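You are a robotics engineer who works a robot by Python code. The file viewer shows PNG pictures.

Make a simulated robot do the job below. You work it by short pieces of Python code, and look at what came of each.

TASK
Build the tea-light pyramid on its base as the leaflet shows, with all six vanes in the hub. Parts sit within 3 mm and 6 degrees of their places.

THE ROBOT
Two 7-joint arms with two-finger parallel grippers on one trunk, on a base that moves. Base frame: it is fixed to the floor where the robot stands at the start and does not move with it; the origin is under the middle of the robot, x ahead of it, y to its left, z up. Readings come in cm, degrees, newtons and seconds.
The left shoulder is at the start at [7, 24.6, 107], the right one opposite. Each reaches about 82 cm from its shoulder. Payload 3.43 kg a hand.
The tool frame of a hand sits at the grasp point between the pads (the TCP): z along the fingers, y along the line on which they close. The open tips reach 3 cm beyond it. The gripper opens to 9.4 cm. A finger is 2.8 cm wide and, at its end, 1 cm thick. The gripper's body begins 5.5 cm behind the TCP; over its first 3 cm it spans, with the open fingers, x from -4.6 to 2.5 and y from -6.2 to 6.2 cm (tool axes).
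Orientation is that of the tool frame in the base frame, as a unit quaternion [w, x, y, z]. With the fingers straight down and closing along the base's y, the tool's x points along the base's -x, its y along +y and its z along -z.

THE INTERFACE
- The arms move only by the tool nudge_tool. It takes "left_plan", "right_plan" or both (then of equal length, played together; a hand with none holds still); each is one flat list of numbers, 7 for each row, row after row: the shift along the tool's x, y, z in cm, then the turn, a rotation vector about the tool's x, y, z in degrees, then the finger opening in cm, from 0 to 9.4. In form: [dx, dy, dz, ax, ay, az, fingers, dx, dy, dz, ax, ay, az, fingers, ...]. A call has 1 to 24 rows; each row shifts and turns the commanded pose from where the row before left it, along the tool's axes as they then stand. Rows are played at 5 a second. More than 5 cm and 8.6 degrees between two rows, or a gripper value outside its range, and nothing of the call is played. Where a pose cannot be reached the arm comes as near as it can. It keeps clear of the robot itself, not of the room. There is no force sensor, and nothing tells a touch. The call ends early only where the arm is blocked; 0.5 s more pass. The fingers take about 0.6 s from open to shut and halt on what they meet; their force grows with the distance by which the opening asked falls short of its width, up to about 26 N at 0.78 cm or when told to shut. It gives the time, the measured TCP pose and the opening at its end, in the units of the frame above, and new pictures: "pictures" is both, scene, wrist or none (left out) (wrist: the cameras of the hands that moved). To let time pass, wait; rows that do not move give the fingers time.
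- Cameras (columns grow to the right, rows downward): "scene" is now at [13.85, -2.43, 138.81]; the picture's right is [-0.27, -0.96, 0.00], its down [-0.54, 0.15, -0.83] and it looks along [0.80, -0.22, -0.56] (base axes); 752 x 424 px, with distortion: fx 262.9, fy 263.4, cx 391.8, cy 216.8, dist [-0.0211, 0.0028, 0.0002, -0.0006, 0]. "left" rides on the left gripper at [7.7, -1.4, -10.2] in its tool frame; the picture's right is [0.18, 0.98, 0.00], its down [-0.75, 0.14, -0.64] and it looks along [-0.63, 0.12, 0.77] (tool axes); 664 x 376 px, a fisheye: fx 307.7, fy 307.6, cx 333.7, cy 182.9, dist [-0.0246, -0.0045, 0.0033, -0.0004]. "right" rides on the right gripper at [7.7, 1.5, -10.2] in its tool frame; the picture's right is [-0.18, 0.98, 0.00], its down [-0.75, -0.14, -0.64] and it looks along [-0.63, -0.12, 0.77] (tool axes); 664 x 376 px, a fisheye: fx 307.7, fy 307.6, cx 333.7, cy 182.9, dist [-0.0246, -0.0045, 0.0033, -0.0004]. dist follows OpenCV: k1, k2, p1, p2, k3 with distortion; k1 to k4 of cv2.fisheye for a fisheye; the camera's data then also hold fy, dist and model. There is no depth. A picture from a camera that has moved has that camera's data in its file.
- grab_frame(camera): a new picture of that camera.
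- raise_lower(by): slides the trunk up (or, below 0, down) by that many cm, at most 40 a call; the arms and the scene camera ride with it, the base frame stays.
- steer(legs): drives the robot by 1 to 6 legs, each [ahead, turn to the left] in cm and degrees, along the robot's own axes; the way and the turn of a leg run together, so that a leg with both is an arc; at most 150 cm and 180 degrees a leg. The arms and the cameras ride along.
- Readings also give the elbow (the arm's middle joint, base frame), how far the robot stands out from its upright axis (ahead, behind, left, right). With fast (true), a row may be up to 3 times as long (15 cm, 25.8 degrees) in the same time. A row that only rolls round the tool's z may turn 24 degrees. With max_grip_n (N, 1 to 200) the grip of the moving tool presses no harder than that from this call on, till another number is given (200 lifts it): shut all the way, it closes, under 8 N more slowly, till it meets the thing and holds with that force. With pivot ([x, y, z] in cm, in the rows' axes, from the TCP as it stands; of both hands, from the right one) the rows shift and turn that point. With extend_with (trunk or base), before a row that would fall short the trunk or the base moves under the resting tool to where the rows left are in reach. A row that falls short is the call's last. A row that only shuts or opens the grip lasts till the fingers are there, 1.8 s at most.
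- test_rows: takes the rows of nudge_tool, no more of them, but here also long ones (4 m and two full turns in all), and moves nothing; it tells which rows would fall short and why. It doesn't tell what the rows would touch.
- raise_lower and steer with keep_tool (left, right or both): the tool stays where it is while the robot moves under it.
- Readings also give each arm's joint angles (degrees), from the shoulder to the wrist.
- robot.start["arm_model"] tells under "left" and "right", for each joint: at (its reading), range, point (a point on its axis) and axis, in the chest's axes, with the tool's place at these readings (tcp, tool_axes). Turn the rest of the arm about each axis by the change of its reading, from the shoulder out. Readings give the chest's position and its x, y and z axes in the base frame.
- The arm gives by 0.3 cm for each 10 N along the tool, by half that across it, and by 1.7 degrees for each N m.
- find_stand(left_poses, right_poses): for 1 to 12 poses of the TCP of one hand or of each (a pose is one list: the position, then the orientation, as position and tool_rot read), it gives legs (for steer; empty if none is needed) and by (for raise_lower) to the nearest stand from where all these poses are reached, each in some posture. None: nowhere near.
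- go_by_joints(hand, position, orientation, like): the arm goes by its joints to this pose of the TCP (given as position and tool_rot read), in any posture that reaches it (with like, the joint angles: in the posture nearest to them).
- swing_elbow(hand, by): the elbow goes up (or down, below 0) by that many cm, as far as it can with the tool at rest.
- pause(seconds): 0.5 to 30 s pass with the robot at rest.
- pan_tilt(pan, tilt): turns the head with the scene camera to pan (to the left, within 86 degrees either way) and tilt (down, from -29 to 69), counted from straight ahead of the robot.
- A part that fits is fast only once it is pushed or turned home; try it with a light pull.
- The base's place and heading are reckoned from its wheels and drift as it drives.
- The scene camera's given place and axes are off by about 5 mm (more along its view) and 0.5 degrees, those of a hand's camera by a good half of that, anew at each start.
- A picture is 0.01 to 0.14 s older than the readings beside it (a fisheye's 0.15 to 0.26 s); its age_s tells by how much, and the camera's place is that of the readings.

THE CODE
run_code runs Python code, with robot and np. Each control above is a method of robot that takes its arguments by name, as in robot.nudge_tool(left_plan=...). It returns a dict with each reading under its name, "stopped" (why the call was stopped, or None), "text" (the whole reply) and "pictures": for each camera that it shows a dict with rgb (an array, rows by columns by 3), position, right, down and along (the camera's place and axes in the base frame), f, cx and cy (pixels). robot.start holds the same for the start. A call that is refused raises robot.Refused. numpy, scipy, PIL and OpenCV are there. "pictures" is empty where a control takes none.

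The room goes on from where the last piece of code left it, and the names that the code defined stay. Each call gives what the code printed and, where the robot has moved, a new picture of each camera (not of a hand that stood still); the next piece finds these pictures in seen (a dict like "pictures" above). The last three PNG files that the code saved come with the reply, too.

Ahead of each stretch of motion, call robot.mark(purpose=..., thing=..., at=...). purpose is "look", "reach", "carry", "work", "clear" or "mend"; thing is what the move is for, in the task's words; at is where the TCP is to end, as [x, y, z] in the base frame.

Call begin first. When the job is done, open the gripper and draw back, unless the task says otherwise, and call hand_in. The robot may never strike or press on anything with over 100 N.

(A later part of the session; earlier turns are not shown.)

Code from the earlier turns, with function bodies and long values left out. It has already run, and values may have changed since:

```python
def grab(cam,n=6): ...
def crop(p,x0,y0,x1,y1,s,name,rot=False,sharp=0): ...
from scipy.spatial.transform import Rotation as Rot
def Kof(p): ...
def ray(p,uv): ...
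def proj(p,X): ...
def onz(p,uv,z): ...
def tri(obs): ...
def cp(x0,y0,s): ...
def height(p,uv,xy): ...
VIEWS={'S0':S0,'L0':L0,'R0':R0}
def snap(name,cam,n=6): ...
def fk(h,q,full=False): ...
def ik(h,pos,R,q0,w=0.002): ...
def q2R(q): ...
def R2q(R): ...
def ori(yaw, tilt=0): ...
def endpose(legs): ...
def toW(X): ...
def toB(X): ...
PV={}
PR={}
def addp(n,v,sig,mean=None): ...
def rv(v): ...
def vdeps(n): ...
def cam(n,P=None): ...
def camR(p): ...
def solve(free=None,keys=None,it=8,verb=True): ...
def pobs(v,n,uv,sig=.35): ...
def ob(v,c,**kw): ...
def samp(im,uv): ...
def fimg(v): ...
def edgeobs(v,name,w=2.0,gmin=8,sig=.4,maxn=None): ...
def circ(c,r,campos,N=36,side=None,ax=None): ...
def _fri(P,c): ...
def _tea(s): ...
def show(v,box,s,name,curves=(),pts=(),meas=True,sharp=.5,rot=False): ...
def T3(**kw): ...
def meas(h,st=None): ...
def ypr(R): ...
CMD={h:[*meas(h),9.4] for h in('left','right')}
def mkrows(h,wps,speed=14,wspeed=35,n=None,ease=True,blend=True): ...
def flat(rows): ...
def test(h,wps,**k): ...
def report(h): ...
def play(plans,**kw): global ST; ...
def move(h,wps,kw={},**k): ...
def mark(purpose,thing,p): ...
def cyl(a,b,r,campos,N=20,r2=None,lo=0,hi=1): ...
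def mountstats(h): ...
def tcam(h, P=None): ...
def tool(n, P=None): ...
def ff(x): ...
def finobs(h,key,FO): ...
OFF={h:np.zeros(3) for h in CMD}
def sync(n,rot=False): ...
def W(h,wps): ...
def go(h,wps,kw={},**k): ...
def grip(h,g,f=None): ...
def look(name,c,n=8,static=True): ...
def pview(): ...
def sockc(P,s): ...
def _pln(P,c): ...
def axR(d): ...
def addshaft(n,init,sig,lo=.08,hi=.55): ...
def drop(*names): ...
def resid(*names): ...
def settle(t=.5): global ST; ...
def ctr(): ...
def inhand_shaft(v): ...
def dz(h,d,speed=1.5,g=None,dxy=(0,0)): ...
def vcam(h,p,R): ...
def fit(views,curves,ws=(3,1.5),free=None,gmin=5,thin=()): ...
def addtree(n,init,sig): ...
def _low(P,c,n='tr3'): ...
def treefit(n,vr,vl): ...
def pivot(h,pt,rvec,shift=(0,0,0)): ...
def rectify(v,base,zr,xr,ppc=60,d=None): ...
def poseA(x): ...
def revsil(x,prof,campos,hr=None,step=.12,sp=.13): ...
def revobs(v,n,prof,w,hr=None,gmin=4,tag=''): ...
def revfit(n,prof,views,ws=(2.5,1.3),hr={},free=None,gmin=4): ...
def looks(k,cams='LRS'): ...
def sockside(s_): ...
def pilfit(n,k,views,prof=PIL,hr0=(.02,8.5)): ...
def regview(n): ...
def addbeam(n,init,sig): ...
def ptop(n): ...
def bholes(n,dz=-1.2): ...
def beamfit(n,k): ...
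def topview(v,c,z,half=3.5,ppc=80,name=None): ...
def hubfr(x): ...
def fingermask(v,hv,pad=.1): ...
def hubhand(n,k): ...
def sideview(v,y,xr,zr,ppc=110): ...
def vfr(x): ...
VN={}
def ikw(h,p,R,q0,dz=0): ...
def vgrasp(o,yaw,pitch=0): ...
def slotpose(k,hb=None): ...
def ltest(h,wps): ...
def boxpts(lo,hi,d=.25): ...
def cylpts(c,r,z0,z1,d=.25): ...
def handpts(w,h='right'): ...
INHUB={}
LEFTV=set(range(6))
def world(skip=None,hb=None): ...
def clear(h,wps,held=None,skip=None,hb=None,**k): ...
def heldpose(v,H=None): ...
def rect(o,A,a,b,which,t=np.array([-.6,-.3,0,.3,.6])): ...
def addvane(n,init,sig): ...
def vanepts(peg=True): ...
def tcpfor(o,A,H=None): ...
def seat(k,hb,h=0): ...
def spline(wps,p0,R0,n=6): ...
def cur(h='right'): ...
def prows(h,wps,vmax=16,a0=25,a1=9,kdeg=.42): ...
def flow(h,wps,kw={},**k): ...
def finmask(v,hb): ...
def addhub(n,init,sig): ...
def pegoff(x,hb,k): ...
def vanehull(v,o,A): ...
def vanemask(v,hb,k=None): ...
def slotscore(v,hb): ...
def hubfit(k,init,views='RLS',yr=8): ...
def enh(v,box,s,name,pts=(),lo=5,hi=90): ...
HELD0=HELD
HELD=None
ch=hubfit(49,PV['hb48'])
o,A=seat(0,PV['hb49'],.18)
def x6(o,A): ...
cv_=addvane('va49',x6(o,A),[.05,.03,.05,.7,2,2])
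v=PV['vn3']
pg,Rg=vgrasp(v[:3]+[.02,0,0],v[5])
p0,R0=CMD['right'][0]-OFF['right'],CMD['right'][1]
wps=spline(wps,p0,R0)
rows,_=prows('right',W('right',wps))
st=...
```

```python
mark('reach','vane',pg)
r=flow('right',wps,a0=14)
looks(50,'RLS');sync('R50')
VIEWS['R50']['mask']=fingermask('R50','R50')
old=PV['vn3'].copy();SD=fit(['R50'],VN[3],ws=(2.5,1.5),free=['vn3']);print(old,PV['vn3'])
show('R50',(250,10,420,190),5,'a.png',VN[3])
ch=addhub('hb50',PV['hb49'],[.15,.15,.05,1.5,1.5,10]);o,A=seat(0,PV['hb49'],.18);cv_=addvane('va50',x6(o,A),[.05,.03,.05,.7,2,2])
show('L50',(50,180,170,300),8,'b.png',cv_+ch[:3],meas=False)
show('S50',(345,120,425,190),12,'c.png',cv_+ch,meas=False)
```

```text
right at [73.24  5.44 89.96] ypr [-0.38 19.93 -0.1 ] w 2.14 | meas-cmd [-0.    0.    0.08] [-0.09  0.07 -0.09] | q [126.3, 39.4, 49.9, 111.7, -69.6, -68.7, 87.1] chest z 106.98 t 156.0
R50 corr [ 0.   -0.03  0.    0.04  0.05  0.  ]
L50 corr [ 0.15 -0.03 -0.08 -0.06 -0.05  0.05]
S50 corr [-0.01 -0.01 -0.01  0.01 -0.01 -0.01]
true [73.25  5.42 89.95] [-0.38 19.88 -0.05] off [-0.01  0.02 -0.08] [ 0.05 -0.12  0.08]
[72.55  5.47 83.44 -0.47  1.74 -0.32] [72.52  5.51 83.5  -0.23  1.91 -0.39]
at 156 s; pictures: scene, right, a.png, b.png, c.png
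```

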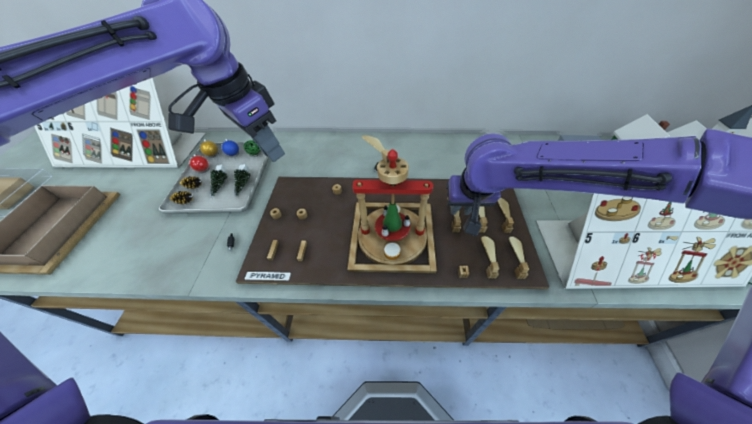

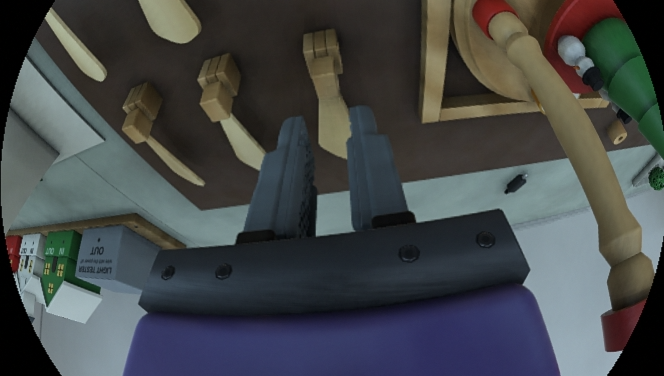

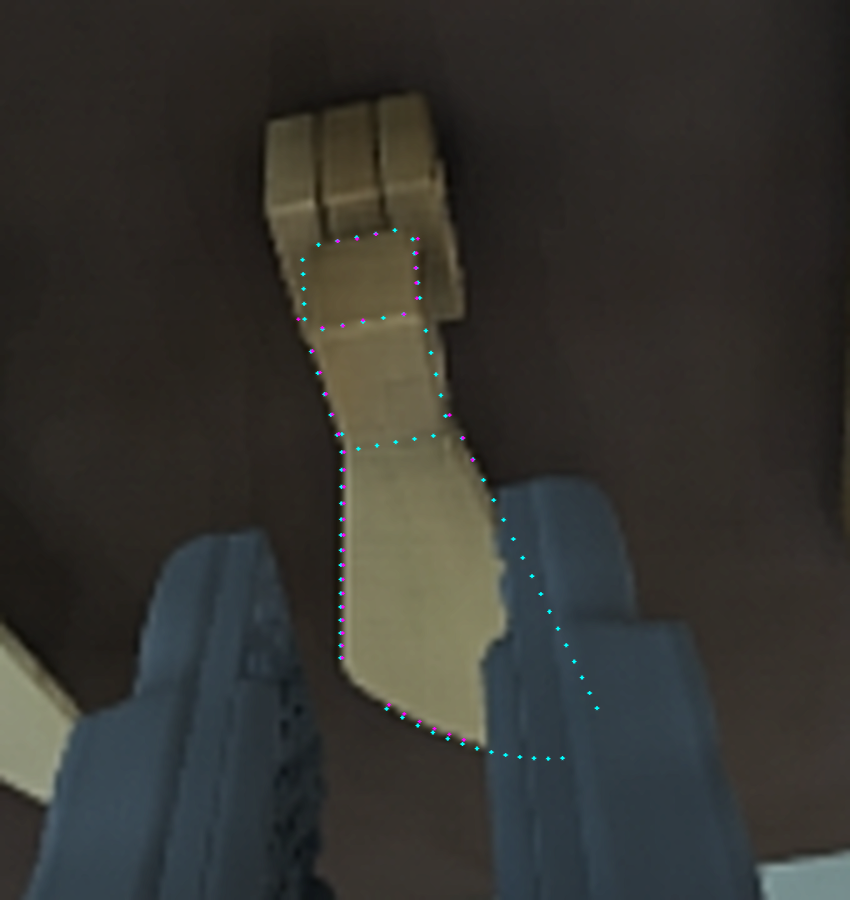

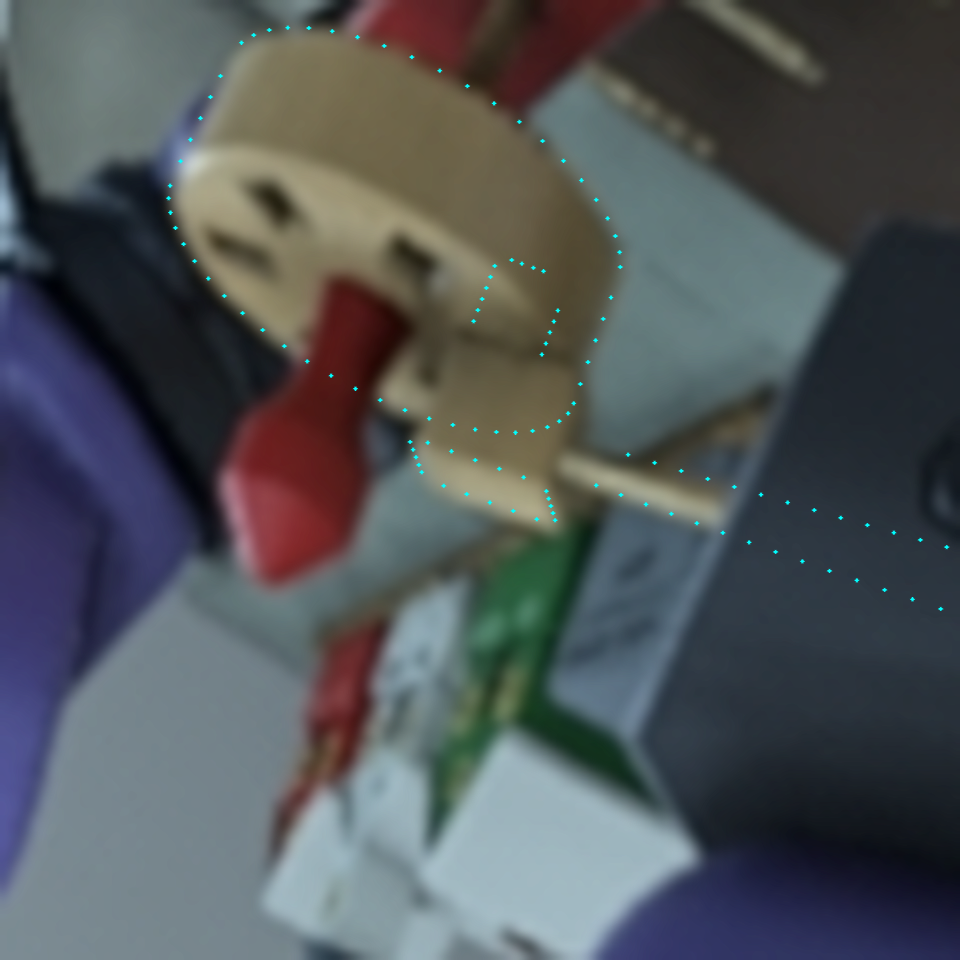

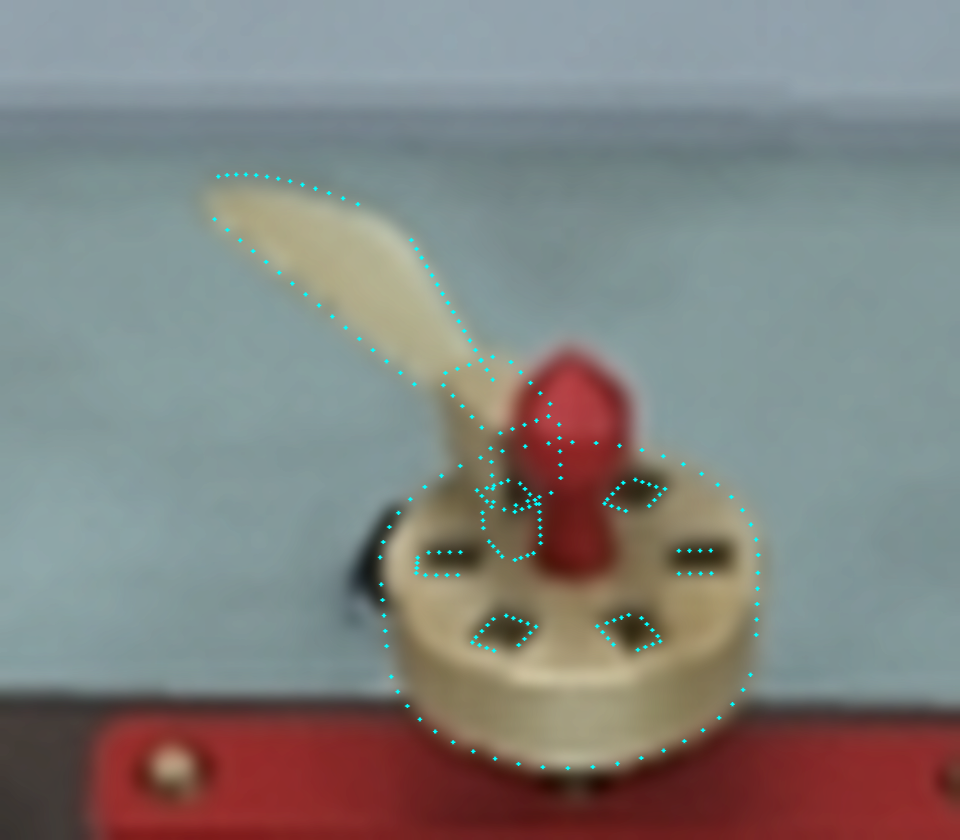

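```python
def vanefit(i,views,ws=(2,1.3)):
    n='vn%d'%i;drop(*VN[i]);x0=PV[n].copy();x0[2]=83.40;x0[3:5]=[0,2.1];PV[n]=x0.copy();PR[n]=(x0.copy(),np.array([.2,.2,.008,.5,.3,.5]))
    for v in views: VIEWS[v]['mask']=fingermask(v,v)
    fit(views,VN[i],ws=ws,free=[n]);print(n,PV[n]);return PV[n]
v=vanefit(3,['R50'])
pg,Rg=vgrasp(v[:3]+[.02,0,0],v[5]);print(pg)
OFF['right'][2]=-.06
r=go('right',[(pg,Rg,2.1)],speed=4)
r=grip('right',0)
looks(51,'R');sync('R51')
VIEWS['R51']['mask']=fingermask('R51','R51')
show('R51',(270,50,400,170),8,'a.png',VN[3],meas=False)
p0,R0=tool('R51');o,A=vfr(PV['vn3']);HELD=(R0.T@(o-p0),R0.T@A);print(HELD[0],HELD0[0])
```

```text
vn3 [72.6   5.51 83.4   0.13  2.04 -0.26]
[73.29  5.51 87.36]
right at [73.18  5.49 87.31] ypr [-0.26 19.93 -0.12] w 2.14 | meas-cmd [-0.09 -0.04  0.01] [-0.11  0.07 -0.04] | q [123.8, 38.2, 48.3, 111.4, -73.7, -65.4, 88.3] chest z 106.98 t 158.0
right at [73.18  5.5  87.3 ] ypr [-0.37 19.82 -0.12] w 1.14 | meas-cmd [-0.09 -0.03  0.  ] [-0.11  0.18 -0.15] | q [123.9, 38.2, 48.2, 111.4, -73.6, -65.4, 88.2] chest z 106.97 t 158.7
R51 corr [ 0.11 -0.03  0.03  0.01  0.01 -0.01]
true [73.29  5.49 87.32] [-0.37 19.82 -0.07] off [-0.01  0.04 -0.02] [ 0.06 -0.18  0.13]
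[1.98 0.02 3.45] [2.02 0.03 3.47]
at 159 s; pictures: scene, right, a.png
```

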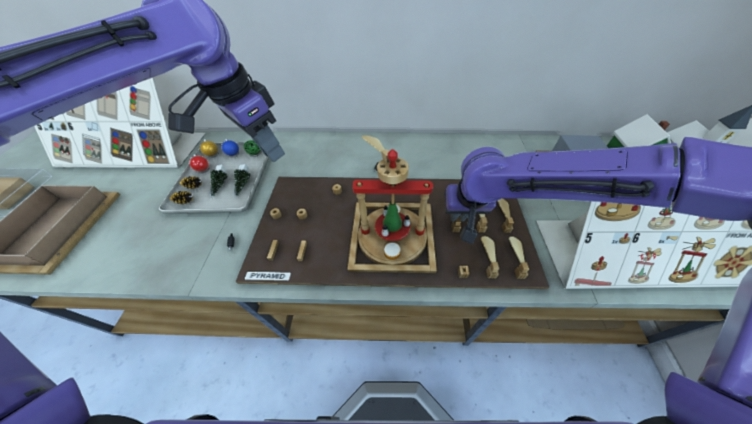

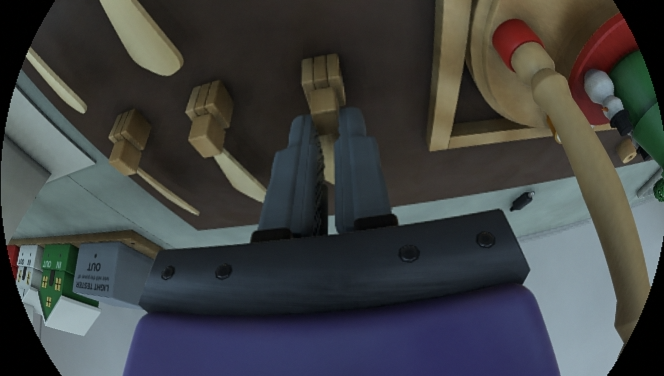

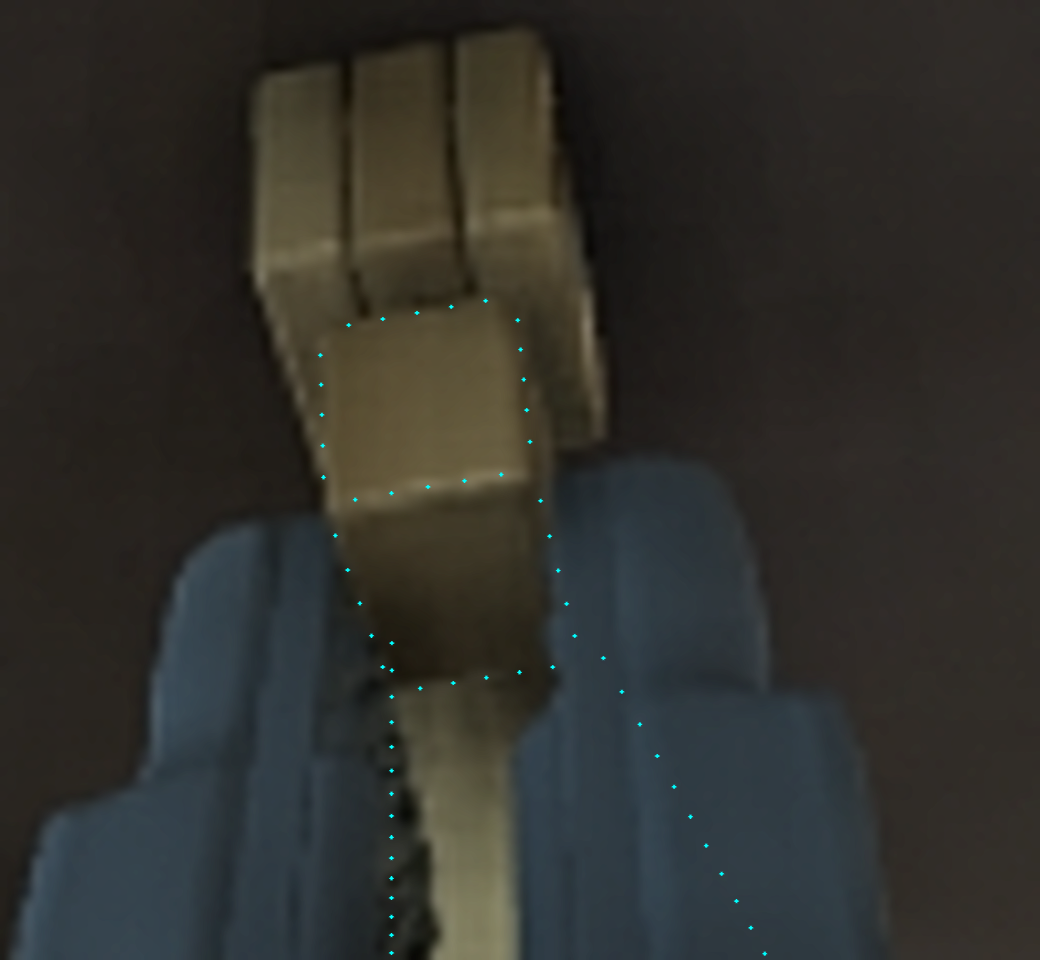

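```python
LEFTV.discard(3)
hb=PV['hb49'].copy();hb[:2]=[70.31,21.57]
def hover(k,hb,h=1.8,droop=1.5):
    o,B=seat(k,hb,.2);yaw=np.degrees(np.arctan2(B[1,0],B[0,0]));return o+[0,0,h-.2],rv([0,0,yaw])@rv([0,droop,0]),yaw
def VA(yaw,droop=2): return rv([0,0,yaw])@rv([0,droop,0])
oh,Ah,yw=hover(3,hb,droop=1);rad=rv([0,0,yw])[:,0];print(oh,yw)
o=PV['vn3'][:3]
wps=[(*tcpfor(o+[.1,0,4],VA(-.3)),None),(*tcpfor([72,4,97],VA(0)),None),(*tcpfor([70.5,5,106],VA(35)),None),(*tcpfor([68.5,12,110],VA(110)),None),(*tcpfor(oh+rad*.9+[0,-1,4.2],VA(190)),None),(*tcpfor(oh+rad*.6+[0,0,1.8],Ah),None),(*tcpfor(oh+rad*.05,Ah),None)]
wps=spline(wps,*cur())
clear('right',W('right',wps),held=HELD,hb=hb)
rows,poses=prows('right',W('right',wps),vmax=17);print(len(rows),np.linalg.norm(rows[:,3:6],axis=1).max())
print([j['range'] for j in robot.start['arm_model']['right']['joints']] if 'joints' in robot.start['arm_model']['right'] else robot.start['arm_model']['right'])
sel=[poses[i][:2] for i in range(1,len(poses),2)]+[poses[-1][:2],(poses[-1][0]-[0,0,1.9],poses[-1][1])]
print(ltest('right',sel))
```

```text
[ 68.75  20.69 105.86] -150.52200813495878
clearances: {'hand-frame': (2.52, 0), 'vane-vn4': (2.89, 0), 'vane-finial': (0.58, 69), 'hand-finial': (1.31, 69), 'vane-hub': (0.57, 69), 'hand-hub': (2.4, 69), 'vane-in0': (2.89, 69), 'hand-in0': (3.9, 69), 'vane-frame': (2.97, 69)}
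36 8.003577968837215
{'at': [162.98, 36.92, 43.67, 114.86, -9.08, -97.29, 79.2], 'range': [[-66.0, 170.0], [-23.0, 147.0], [-147.0, 147.0], [2.0, 144.0], [-164.0, 164.0], [-164.0, 164.0], [-172.0, 172.0]], 'point': [[6.99, -17.71, 0.01], [6.99, -24.63, 0.01], [9.02, -29.85, 6.65], [16.17, -40.38, 22.69], [24.65, -33.25, 23.34], [39.2, -16.11, 19.85], [39.2, -16.11, 14.35]], 'axis': [[0.0, -1.0, 0.0], [0.9563, 0.0, -0.2925], [0.2339, -0.6007, 0.7645], [-0.5332, 0.5783, 0.6175], [0.6393, 0.7534, -0.1535], [0.8514, -0.1604, -0.4994], [0.0011, 0.001, -1.0]], 'slides': [False, False, False, False, False, False, False], 'tcp': [39.22, -16.09, 0.85], 'tool_axes': [[-1.0, -0.0016, -0.0011], [-0.0016, 1.0, 0.001], [0.0011, 0.001, -1.0]]}
every row is in reach
at 159 s; pictures: scene
```

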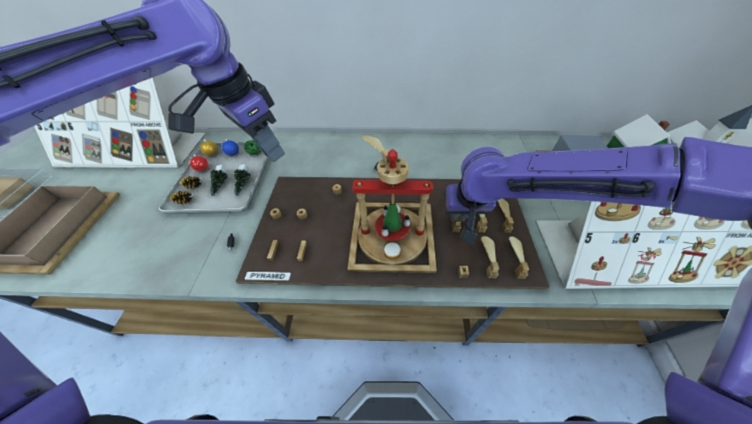

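```python
def flow2(h,wps,**k):
    """long ways go in two calls, parted at a waypoint so that both parts are eased"""
    rows,poses=prows(h,W(h,wps),**k)
    if len(rows)<=24: return play({h:(rows,poses)})
    best=None;keep=list(CMD[h])
    for i in range(1,len(wps)-1):
        r1,p1=prows(h,W(h,wps[:i]),**{**k,'a1':40});CMD[h]=list(p1[-1]);r2,p2=prows(h,W(h,wps[i:]),**{**k,'a0':40});CMD[h]=list(keep)
        if len(r1)<=24 and len(r2)<=24 and (best is None or abs(len(r1)-len(r2))<best[0]): best=(abs(len(r1)-len(r2)),(r1,p1),(r2,p2))
    assert best is not None
    print('rows',len(best[1][0]),len(best[2][0]))
    r=play({h:best[1]})
    if r['stopped']: return r
    return play({h:best[2]})
mark('carry','vane',tcpfor(oh-[0,0,1.7],Ah)[0])
OFF['right']=np.array([-.01,.02,-.02])
r=flow2('right',wps,vmax=17,a0=10)
looks(52,'RLS');sync('R52')
x=heldpose('R52');print(x)
ch=hubfit(52,hb);cv_=addvane('va52',x,[.05,.03,.05,.7,1,.5]);pegoff(x,PV['hb52'],3)
show('R52',(245,0,395,150),7,'a.png',cv_+ch,meas=False)
show('L52',(40,170,160,300),8,'b.png',cv_+ch[:3],meas=False)
show('S52',(365,130,435,200),12,'c.png',cv_+ch,meas=False)
```

```text
rows 21 20
right at [ 68.72  11.71 113.19] ypr [100.78  19.65  -0.16] w 1.14 | meas-cmd [-0.01 -0.    0.04] [-0.21  0.01 -0.09] | q [125.1, 37.1, 82.6, 87.3, -11.6, -111.6, -9.9] chest z 106.95 t 163.8
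right at [ 68.14  20.44 109.67] ypr [-150.69   20.94   -0.29] w 1.14 | meas-cmd [-0.01  0.05 -0.1 ] [ 0.03  0.11 -0.15] | q [127.7, 0.6, 65.4, 58.1, 21.2, -146.6, -97.9] chest z 106.94 t 168.3
R52 corr [ 0.   -0.09  0.09 -0.04  0.03  0.12]
L52 corr [ 0.14 -0.06 -0.09 -0.04 -0.08  0.04]
S52 corr [-0.01  0.01 -0.   -0.   -0.01 -0.01]
true [ 68.15  20.3  109.78] [-150.61   21.02   -0.39] off [-0.    0.09 -0.01] [-0.07 -0.22  0.09]
[  68.69   20.6   105.85   -0.17    0.84 -150.62]
hb52 [ 70.33  21.45 103.9   -0.61   0.63  29.38] score [61.43  0.   -0.05  1.  ] hidden [0, 3]
peg tip rel slot (rad,tan,z) [ 0.03 -0.06  0.72] rot [-0.4   1.68  0.  ]
at 169 s; pictures: scene, right, a.png, b.png, c.png
```

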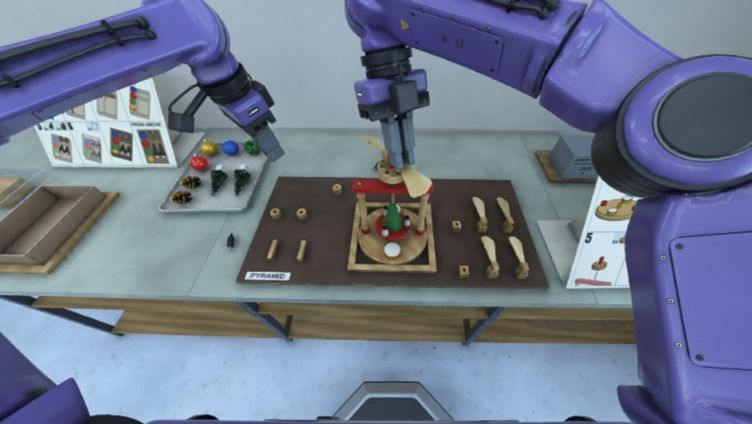

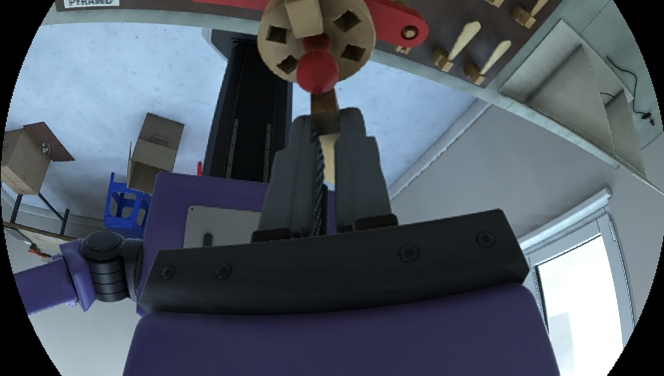

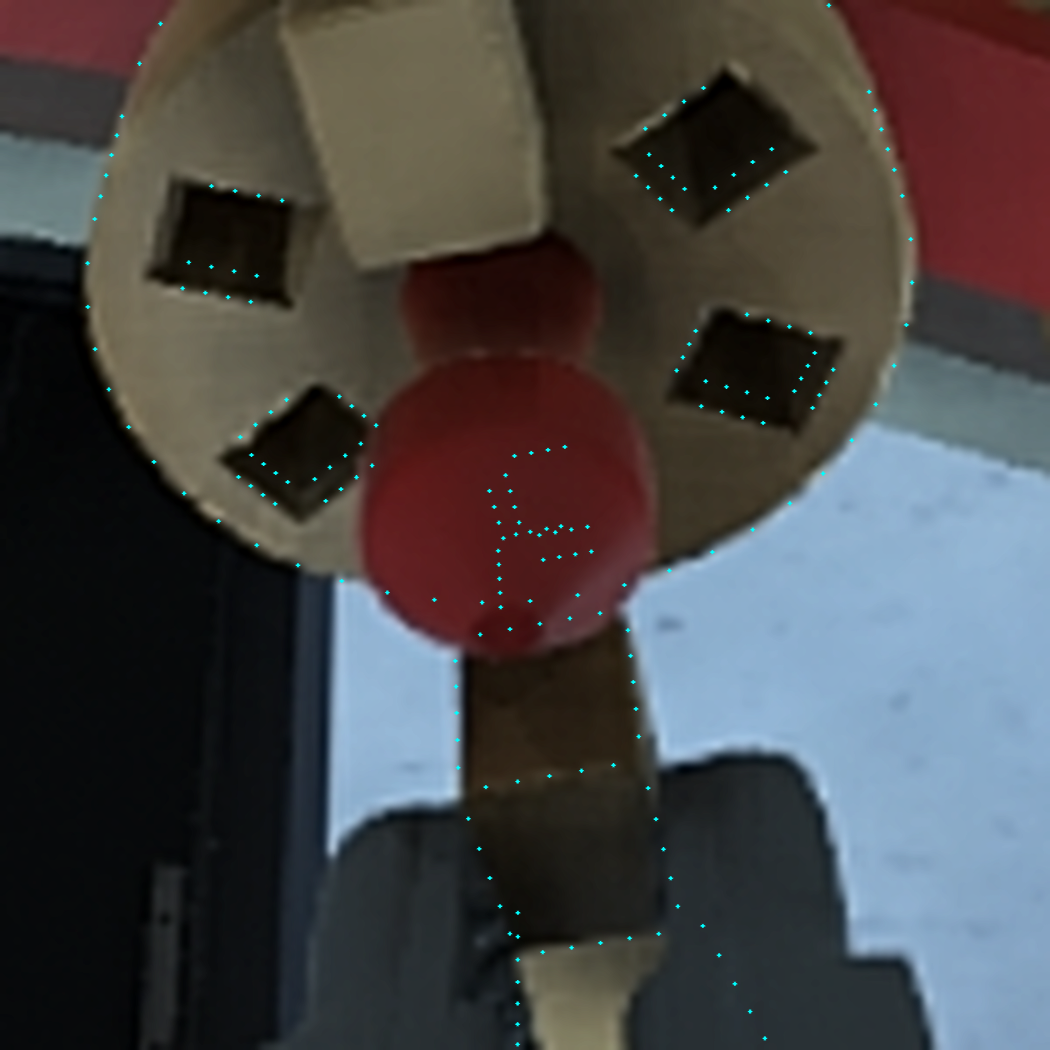

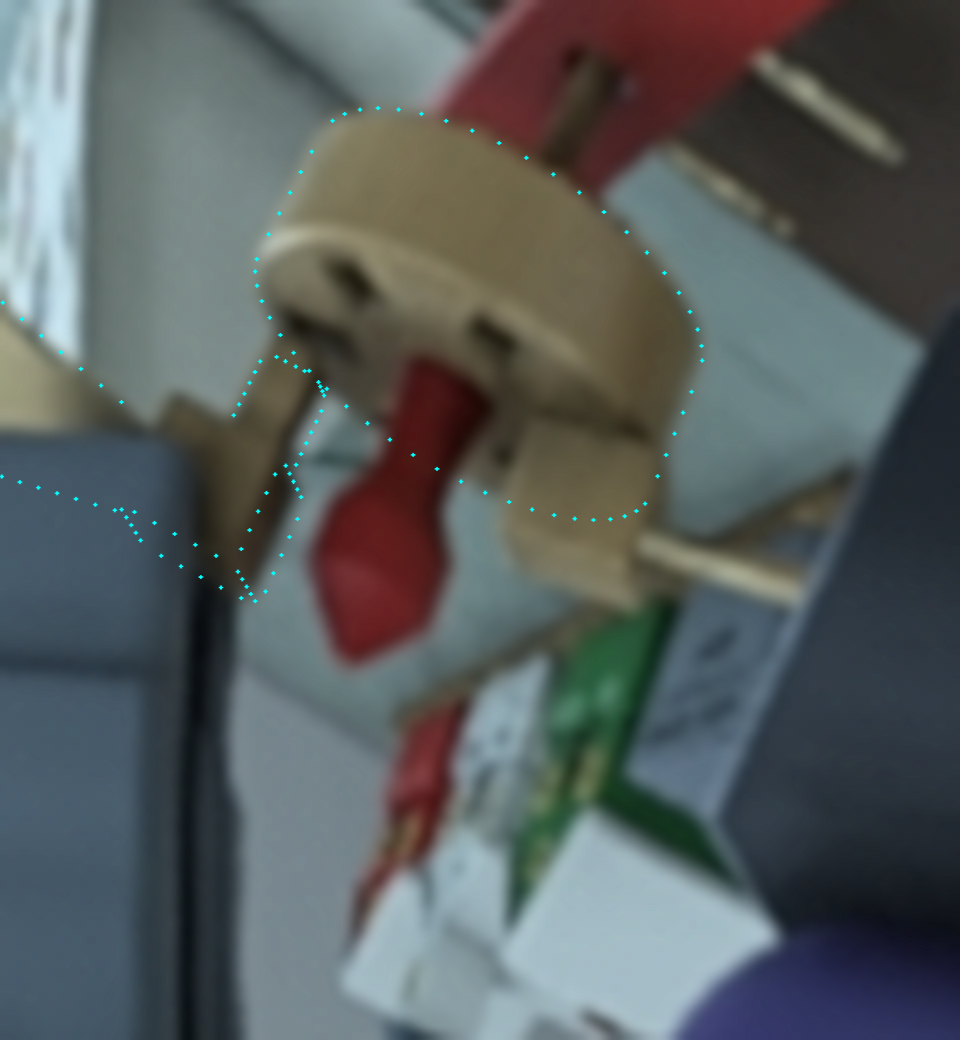

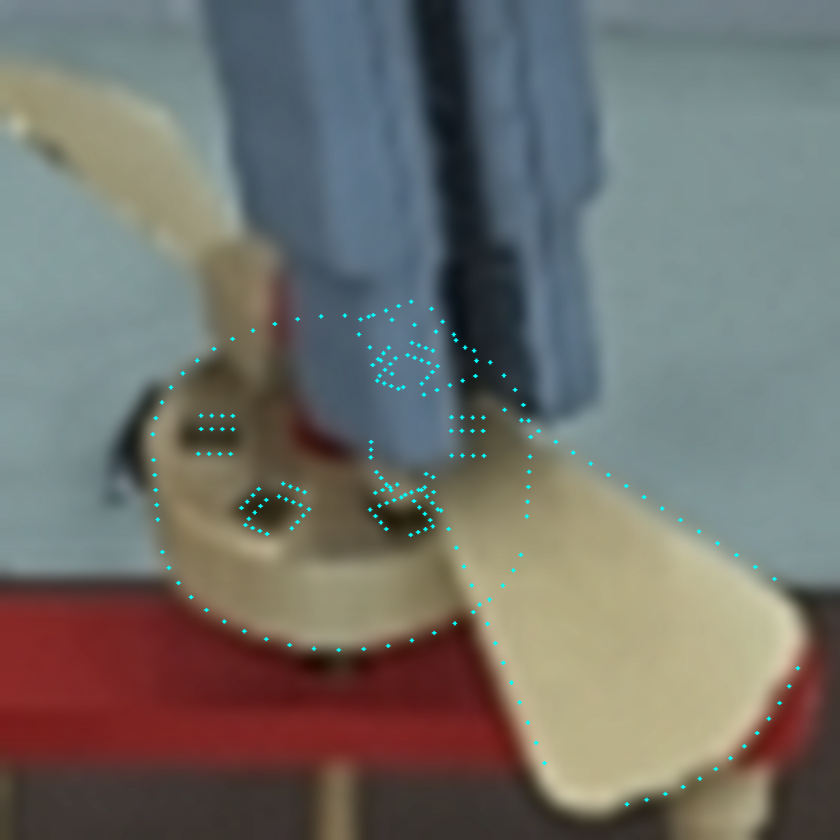

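```python
d,e,B=pegoff(x,PV['hb52'],3)
sh=B@[-.03,.04,0];sh[2]=0
p=CMD['right'][0].copy();z0=tool('R52')[0][2]
r=move('right',[(p+sh+[0,0,-.4],None,None),(p+sh+[0,0,-1.25],None,None)],speed=1.8)
looks(53,'RLS');sync('R53')
x=heldpose('R53');print(x)
ch=hubfit(53,PV['hb52']);cv_=addvane('va53',x,[.05,.03,.05,.7,1,.5]);pegoff(x,PV['hb53'],3)
show('R53',(245,0,395,150),6,'a.png',cv_+ch,meas=False)
show('L53',(40,170,160,300),7,'b.png',cv_+ch[:3],meas=False)
```

```text
peg tip rel slot (rad,tan,z) [ 0.03 -0.06  0.72] rot [-0.4   1.68  0.  ]
right at [ 68.06  20.45 108.62] ypr [-150.65   20.92   -0.53] w 1.14 | meas-cmd [-0.13  0.09  0.1 ] [ 0.24  0.2  -0.19] | q [126.4, 1.5, 66.3, 60.0, 17.6, -143.8, -99.0] chest z 106.94 t 170.3
R53 corr [ 0.09 -0.05  0.   -0.03 -0.03  0.07]
L53 corr [ 0.14 -0.06 -0.08 -0.04 -0.06  0.05]
S53 corr [-0.    0.   -0.   -0.   -0.01 -0.  ]
true [ 68.16  20.39 108.61] [-150.62   21.02   -0.42] off [ 0.04 -0.02 -0.09] [-0.1  -0.24  0.12]
[  68.69   20.68  104.68   -0.2     0.84 -150.64]
hb53 [ 70.24  21.53 103.94  -1.09   0.21  28.46] score [57.56  0.    0.   -4.  ] hidden [0, 3]
peg tip rel slot (rad,tan,z) [-0.08 -0.01 -0.48] rot [-1.06  1.55  0.89]
at 171 s; pictures: scene, right, a.png, b.png
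```

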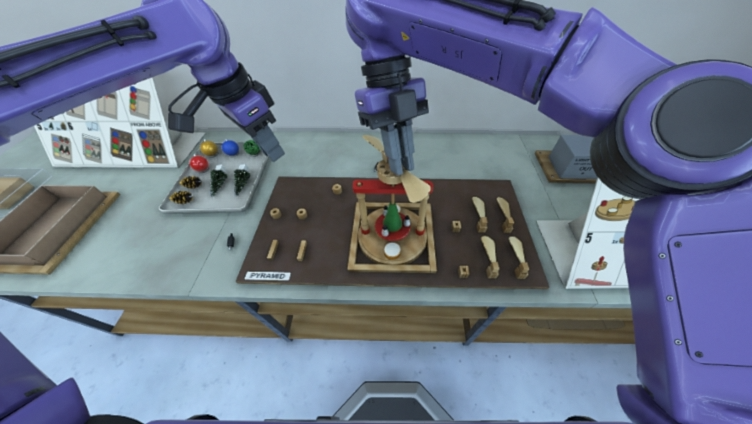

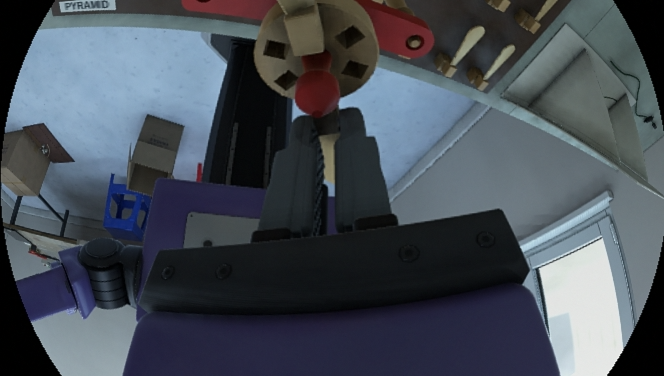

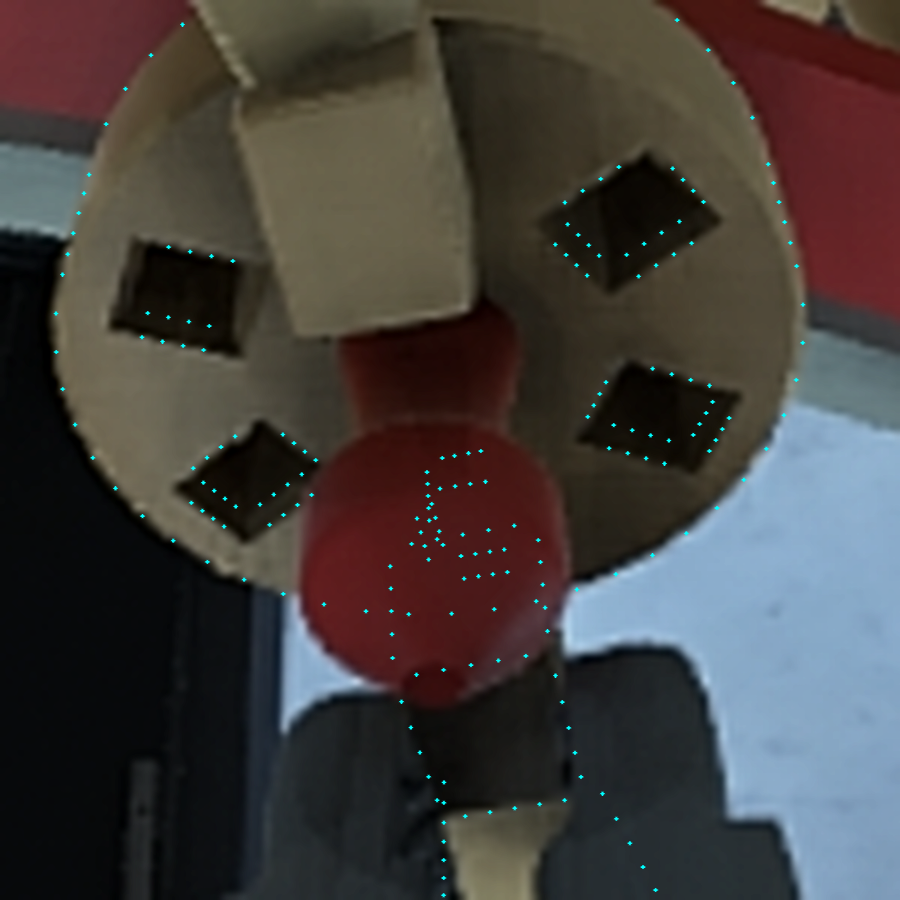

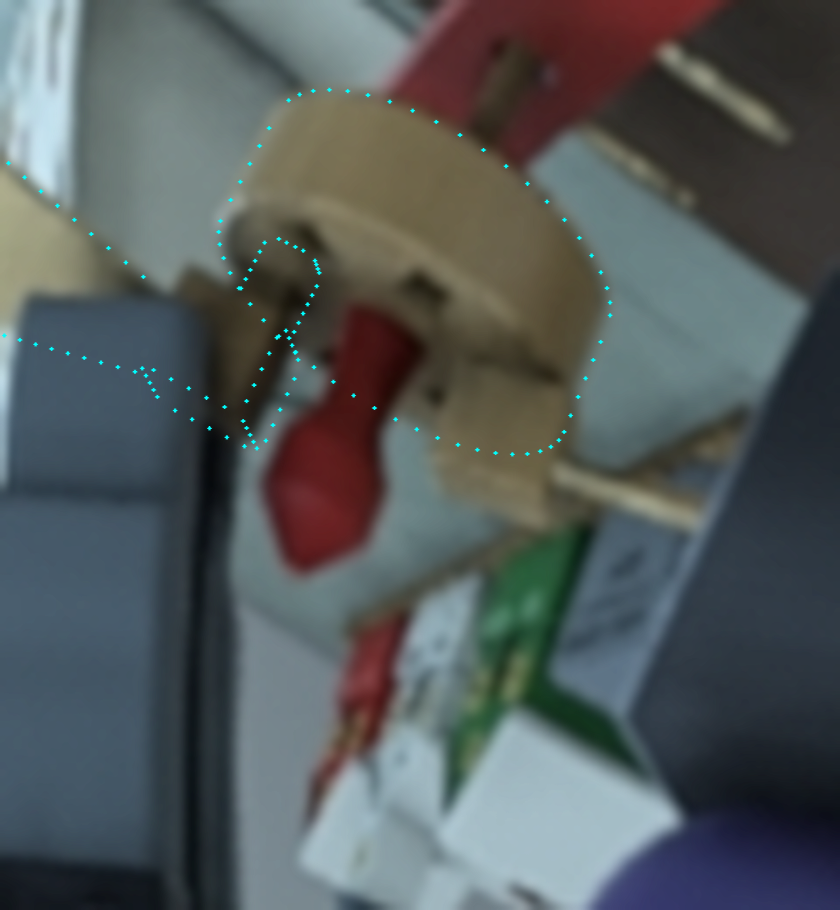

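```python
o,A=vfr(x);pc=o+A@[.1,0,-.6]
mark('work','vane',CMD['right'][0]-[0,0,.75])
p,R=pivot('right',pc,A[:,1]*1.0,(0,0,-.88))
r=move('right',[(p,R,None)],speed=1.3)
looks(54,'RLS');sync('R54')
x=heldpose('R54');print(x)
ch=hubfit(54,PV['hb53'],yr=3);cv_=addvane('va54',x,[.05,.03,.05,.7,1,.5]);pegoff(x,PV['hb54'],3)
show('R54',(245,0,395,150),6,'a.png',cv_+ch,meas=False)
show('L54',(40,170,160,300),7,'b.png',cv_+ch[:3],meas=False)
```

```text
right at [ 67.94  20.39 107.88] ypr [-150.87   19.93   -0.03] w 1.14 | meas-cmd [-0.19  0.06  0.25] [-0.17 -0.02 -0.23] | q [125.8, 2.6, 67.4, 62.2, 13.5, -140.8, -100.1] chest z 107.01 t 172.1
R54 corr [ 0.14 -0.02  0.16 -0.06  0.    0.04]
L54 corr [ 0.07 -0.01 -0.02 -0.07 -0.02  0.05]
S54 corr [-0.01  0.01 -0.01 -0.01 -0.02  0.01]
true [ 68.1   20.31 107.93] [-150.83   19.99    0.09] off [ 0.03  0.02 -0.3 ] [0.3  0.02 0.15]
[  68.71   20.61  104.01    0.28    1.87 -150.67]
hb54 [ 70.23  21.47 103.86   1.44  -3.12  28.2 ] score [59.28 -0.05  0.   -1.  ] hidden [0, 3]
peg tip rel slot (rad,tan,z) [-0.06  0.04 -0.94] rot [ 0.02 -1.55  1.13]
at 173 s; pictures: scene, right, a.png, b.png
```

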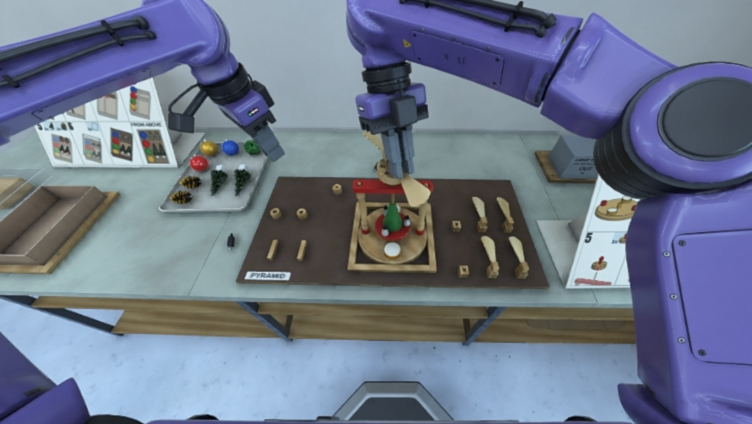

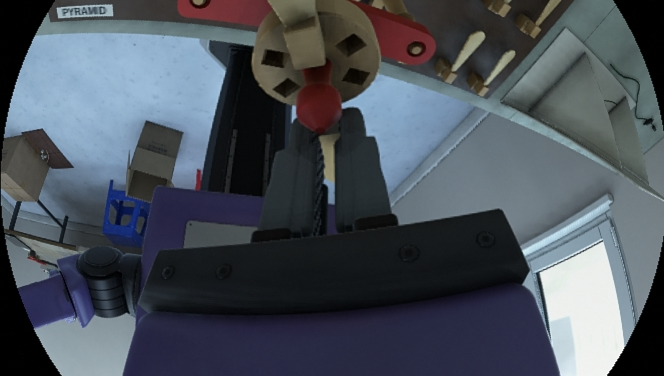

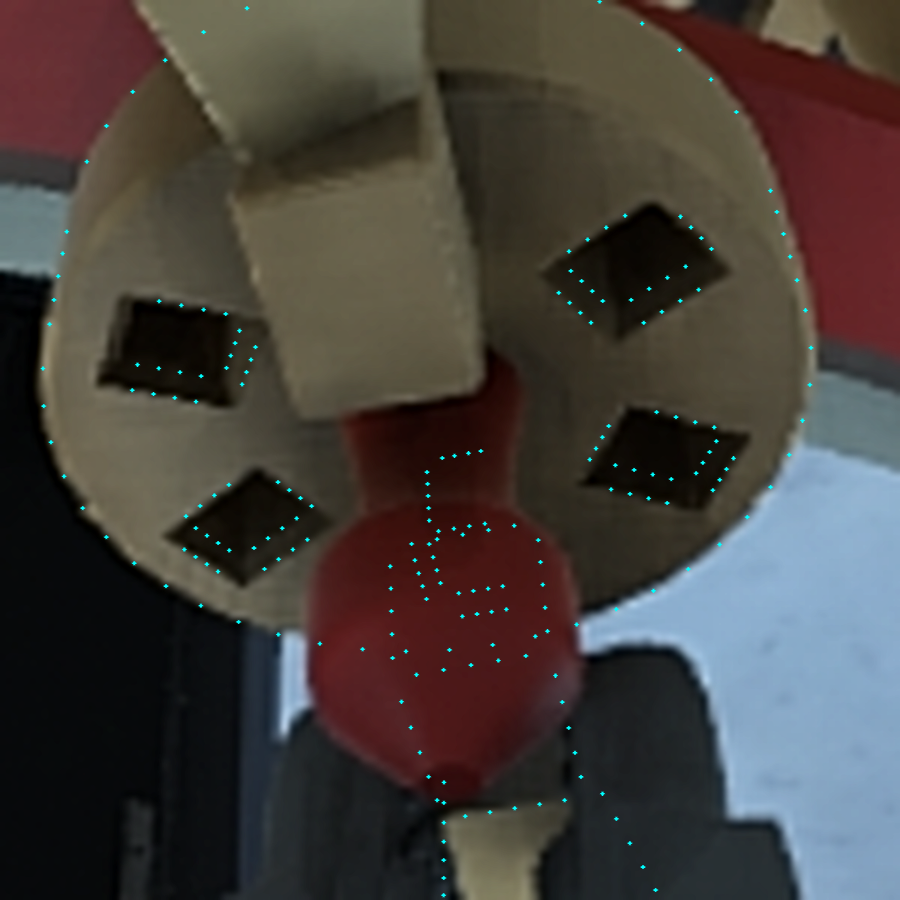

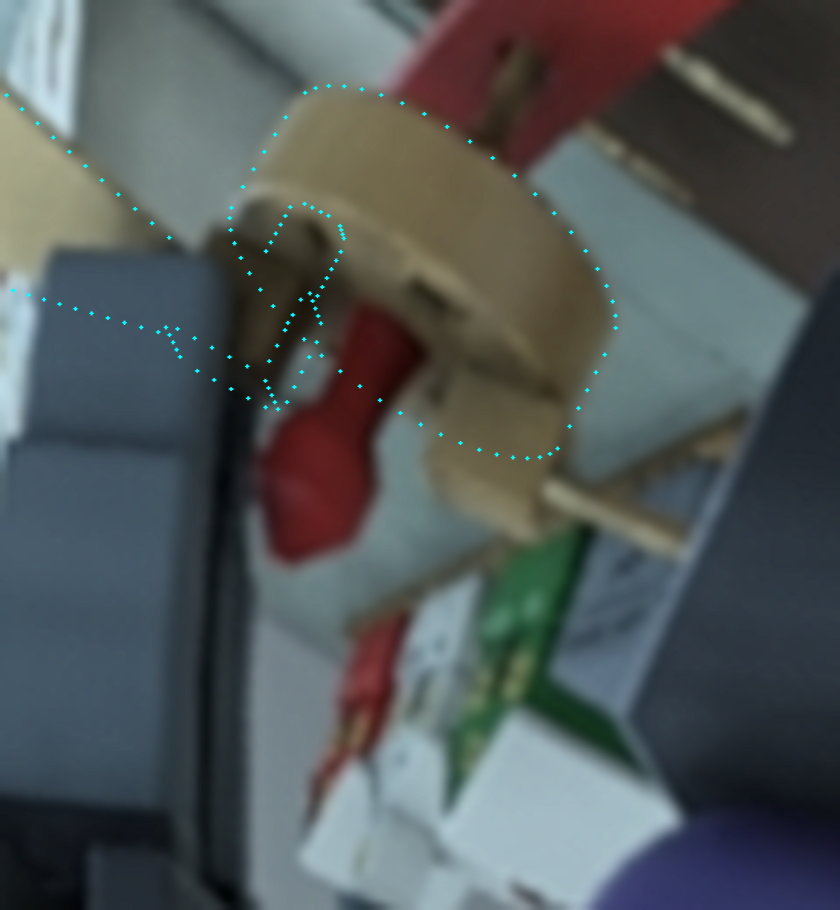

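```python
INHUB[3]=3;HELD=None
hb=PV['hb54'].copy();hb[2:5]=[103.93,0,0]
OFFk=np.array([0.,.0,-.04]);p0,R0=CMD['right'][0]+[0,0,.25]-OFFk,CMD['right'][1]
v=PV['vn1'];pg,Rg=vgrasp(v[:3]+[.02,0,0],v[5])
wps0=[(p0+[-.2,-.1,7],R0,2.1),(np.array([65,13,115]),ori(140,20),2.1),(np.array([62,3,110]),ori(60,20),2.1),(pg+[0,0,12],ori(5,20),2.1),(pg+[0,0,5],Rg,2.1),(pg+[0,0,2.5],Rg,2.1)]
keep=list(CMD['right']);OFF['right']=OFFk;CMD['right']=[p0+OFFk,R0,2.1]
wps=spline(wps0,p0,R0)
clear('right',W('right',wps)+W('right',[(pg,Rg,2.1)]),hb=hb,skip=1)
rows,poses=prows('right',W('right',wps),vmax=17);print(len(rows))
CMD['right']=keep
print(ltest('right',[poses[i][:2] for i in range(1,len(poses),2)]+[poses[-1][:2]]))
```

```text
clearances: {'hand-hub': (2.06, 0), 'hand-finial': (1.13, 0), 'hand-in0': (3.56, 0), 'hand-in3': (0.79, 0), 'hand-vn2': (3.08, 69)}
35
every row is in reach
at 173 s; pictures: scene
```

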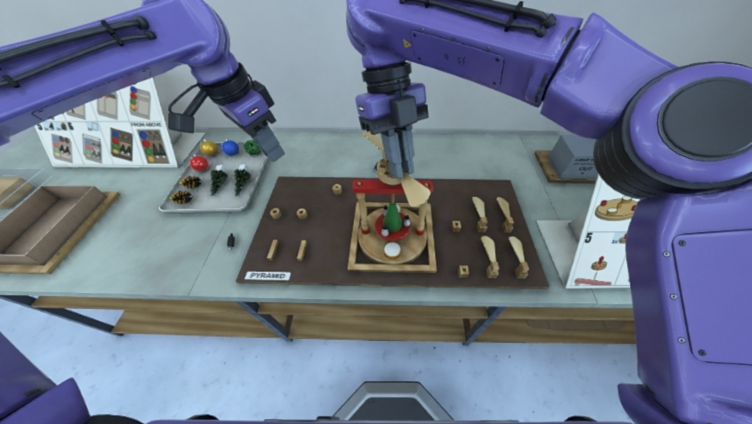

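```python
def release(g=2.1,up=.25):
    p=CMD['right'][0]+[0,0,up];R=CMD['right'][1]
    rows=np.array([[*(R.T@[0,0,up]),0,0,0,0],[0,0,0,0,0,0,g]]);return play({'right':(rows,[(p,R,0),(p,R,g)])})
mark('clear','vane',p0+[0,0,5])
release()
mark('reach','vane',pg)
r=flow2('right',wps,vmax=17,a0=12)
looks(55,'RLS');sync('R55')
old=PV['vn1'].copy();print(old);v=vanefit(1,['R55'])
show('R55',(250,10,420,190),5,'a.png',VN[1])
def hubshow(k,hb,boxL=(0,150,170,300),boxS=(335,120,455,220)):
    ch=addhub('hq',hb,[.15,.15,.05,1.5,1.5,10]);cv=[]
    for j in INHUB:
        o,A=seat(j,hb,.18);cv+=addvane('vq%d'%j,x6(o,A@rv([0,2,0])),[.05,.03,.05,.7,2,2])[:-1]
    show('L%d'%k,boxL,6,'b.png',cv+ch[:3],meas=False);show('S%d'%k,boxS,9,'c.png',cv+ch[:3]+[c_ for j,c_ in enumerate(ch[3:]) if j not in INHUB],meas=False)
hubshow(55,hb)
```

```text
right at [ 68.05  20.45 107.84] ypr [-150.87   19.93   -0.03] w 2.12 | meas-cmd [-0.07  0.12 -0.04] [-0.17 -0.02 -0.23] | q [125.9, 2.7, 67.3, 62.2, 13.7, -140.9, -100.0] chest z 107.01 t 173.3
rows 21 19
right at [ 63.09   6.83 111.92] ypr [90.02 19.94 -0.15] w 2.12 | meas-cmd [-0.04  0.08  0.09] [-0.06 -0.14 -0.03] | q [162.5, 40.5, 41.1, 106.5, -0.2, -89.2, -24.0] chest z 107.02 t 178.2
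right at [60.63 -0.83 89.91] ypr [-0.35 19.84 -0.24] w 2.12 | meas-cmd [-0.09  0.07  0.1 ] [-0.22  0.17  0.11] | q [143.0, 65.6, 38.2, 141.1, -75.9, -79.3, 94.5] chest z 106.84 t 182.3
R55 corr [ 0.03 -0.09 -0.02  0.04 -0.1   0.04]
L55 corr [ 0.05 -0.   -0.   -0.09  0.    0.04]
S55 corr [-0.01  0.01  0.01 -0.01 -0.   -0.01]
true [60.67 -0.9  89.92] [-0.31 19.99 -0.13] off [ 0.06 -0.   -0.11] [ 0.12 -0.02 -0.19]
[60.04 -0.89 83.39  0.77  1.99 -0.54]
vn1 [60.01 -0.88 83.4   0.19  2.12 -0.55]
at 183 s; pictures: scene, right, a.png, b.png, c.png
```

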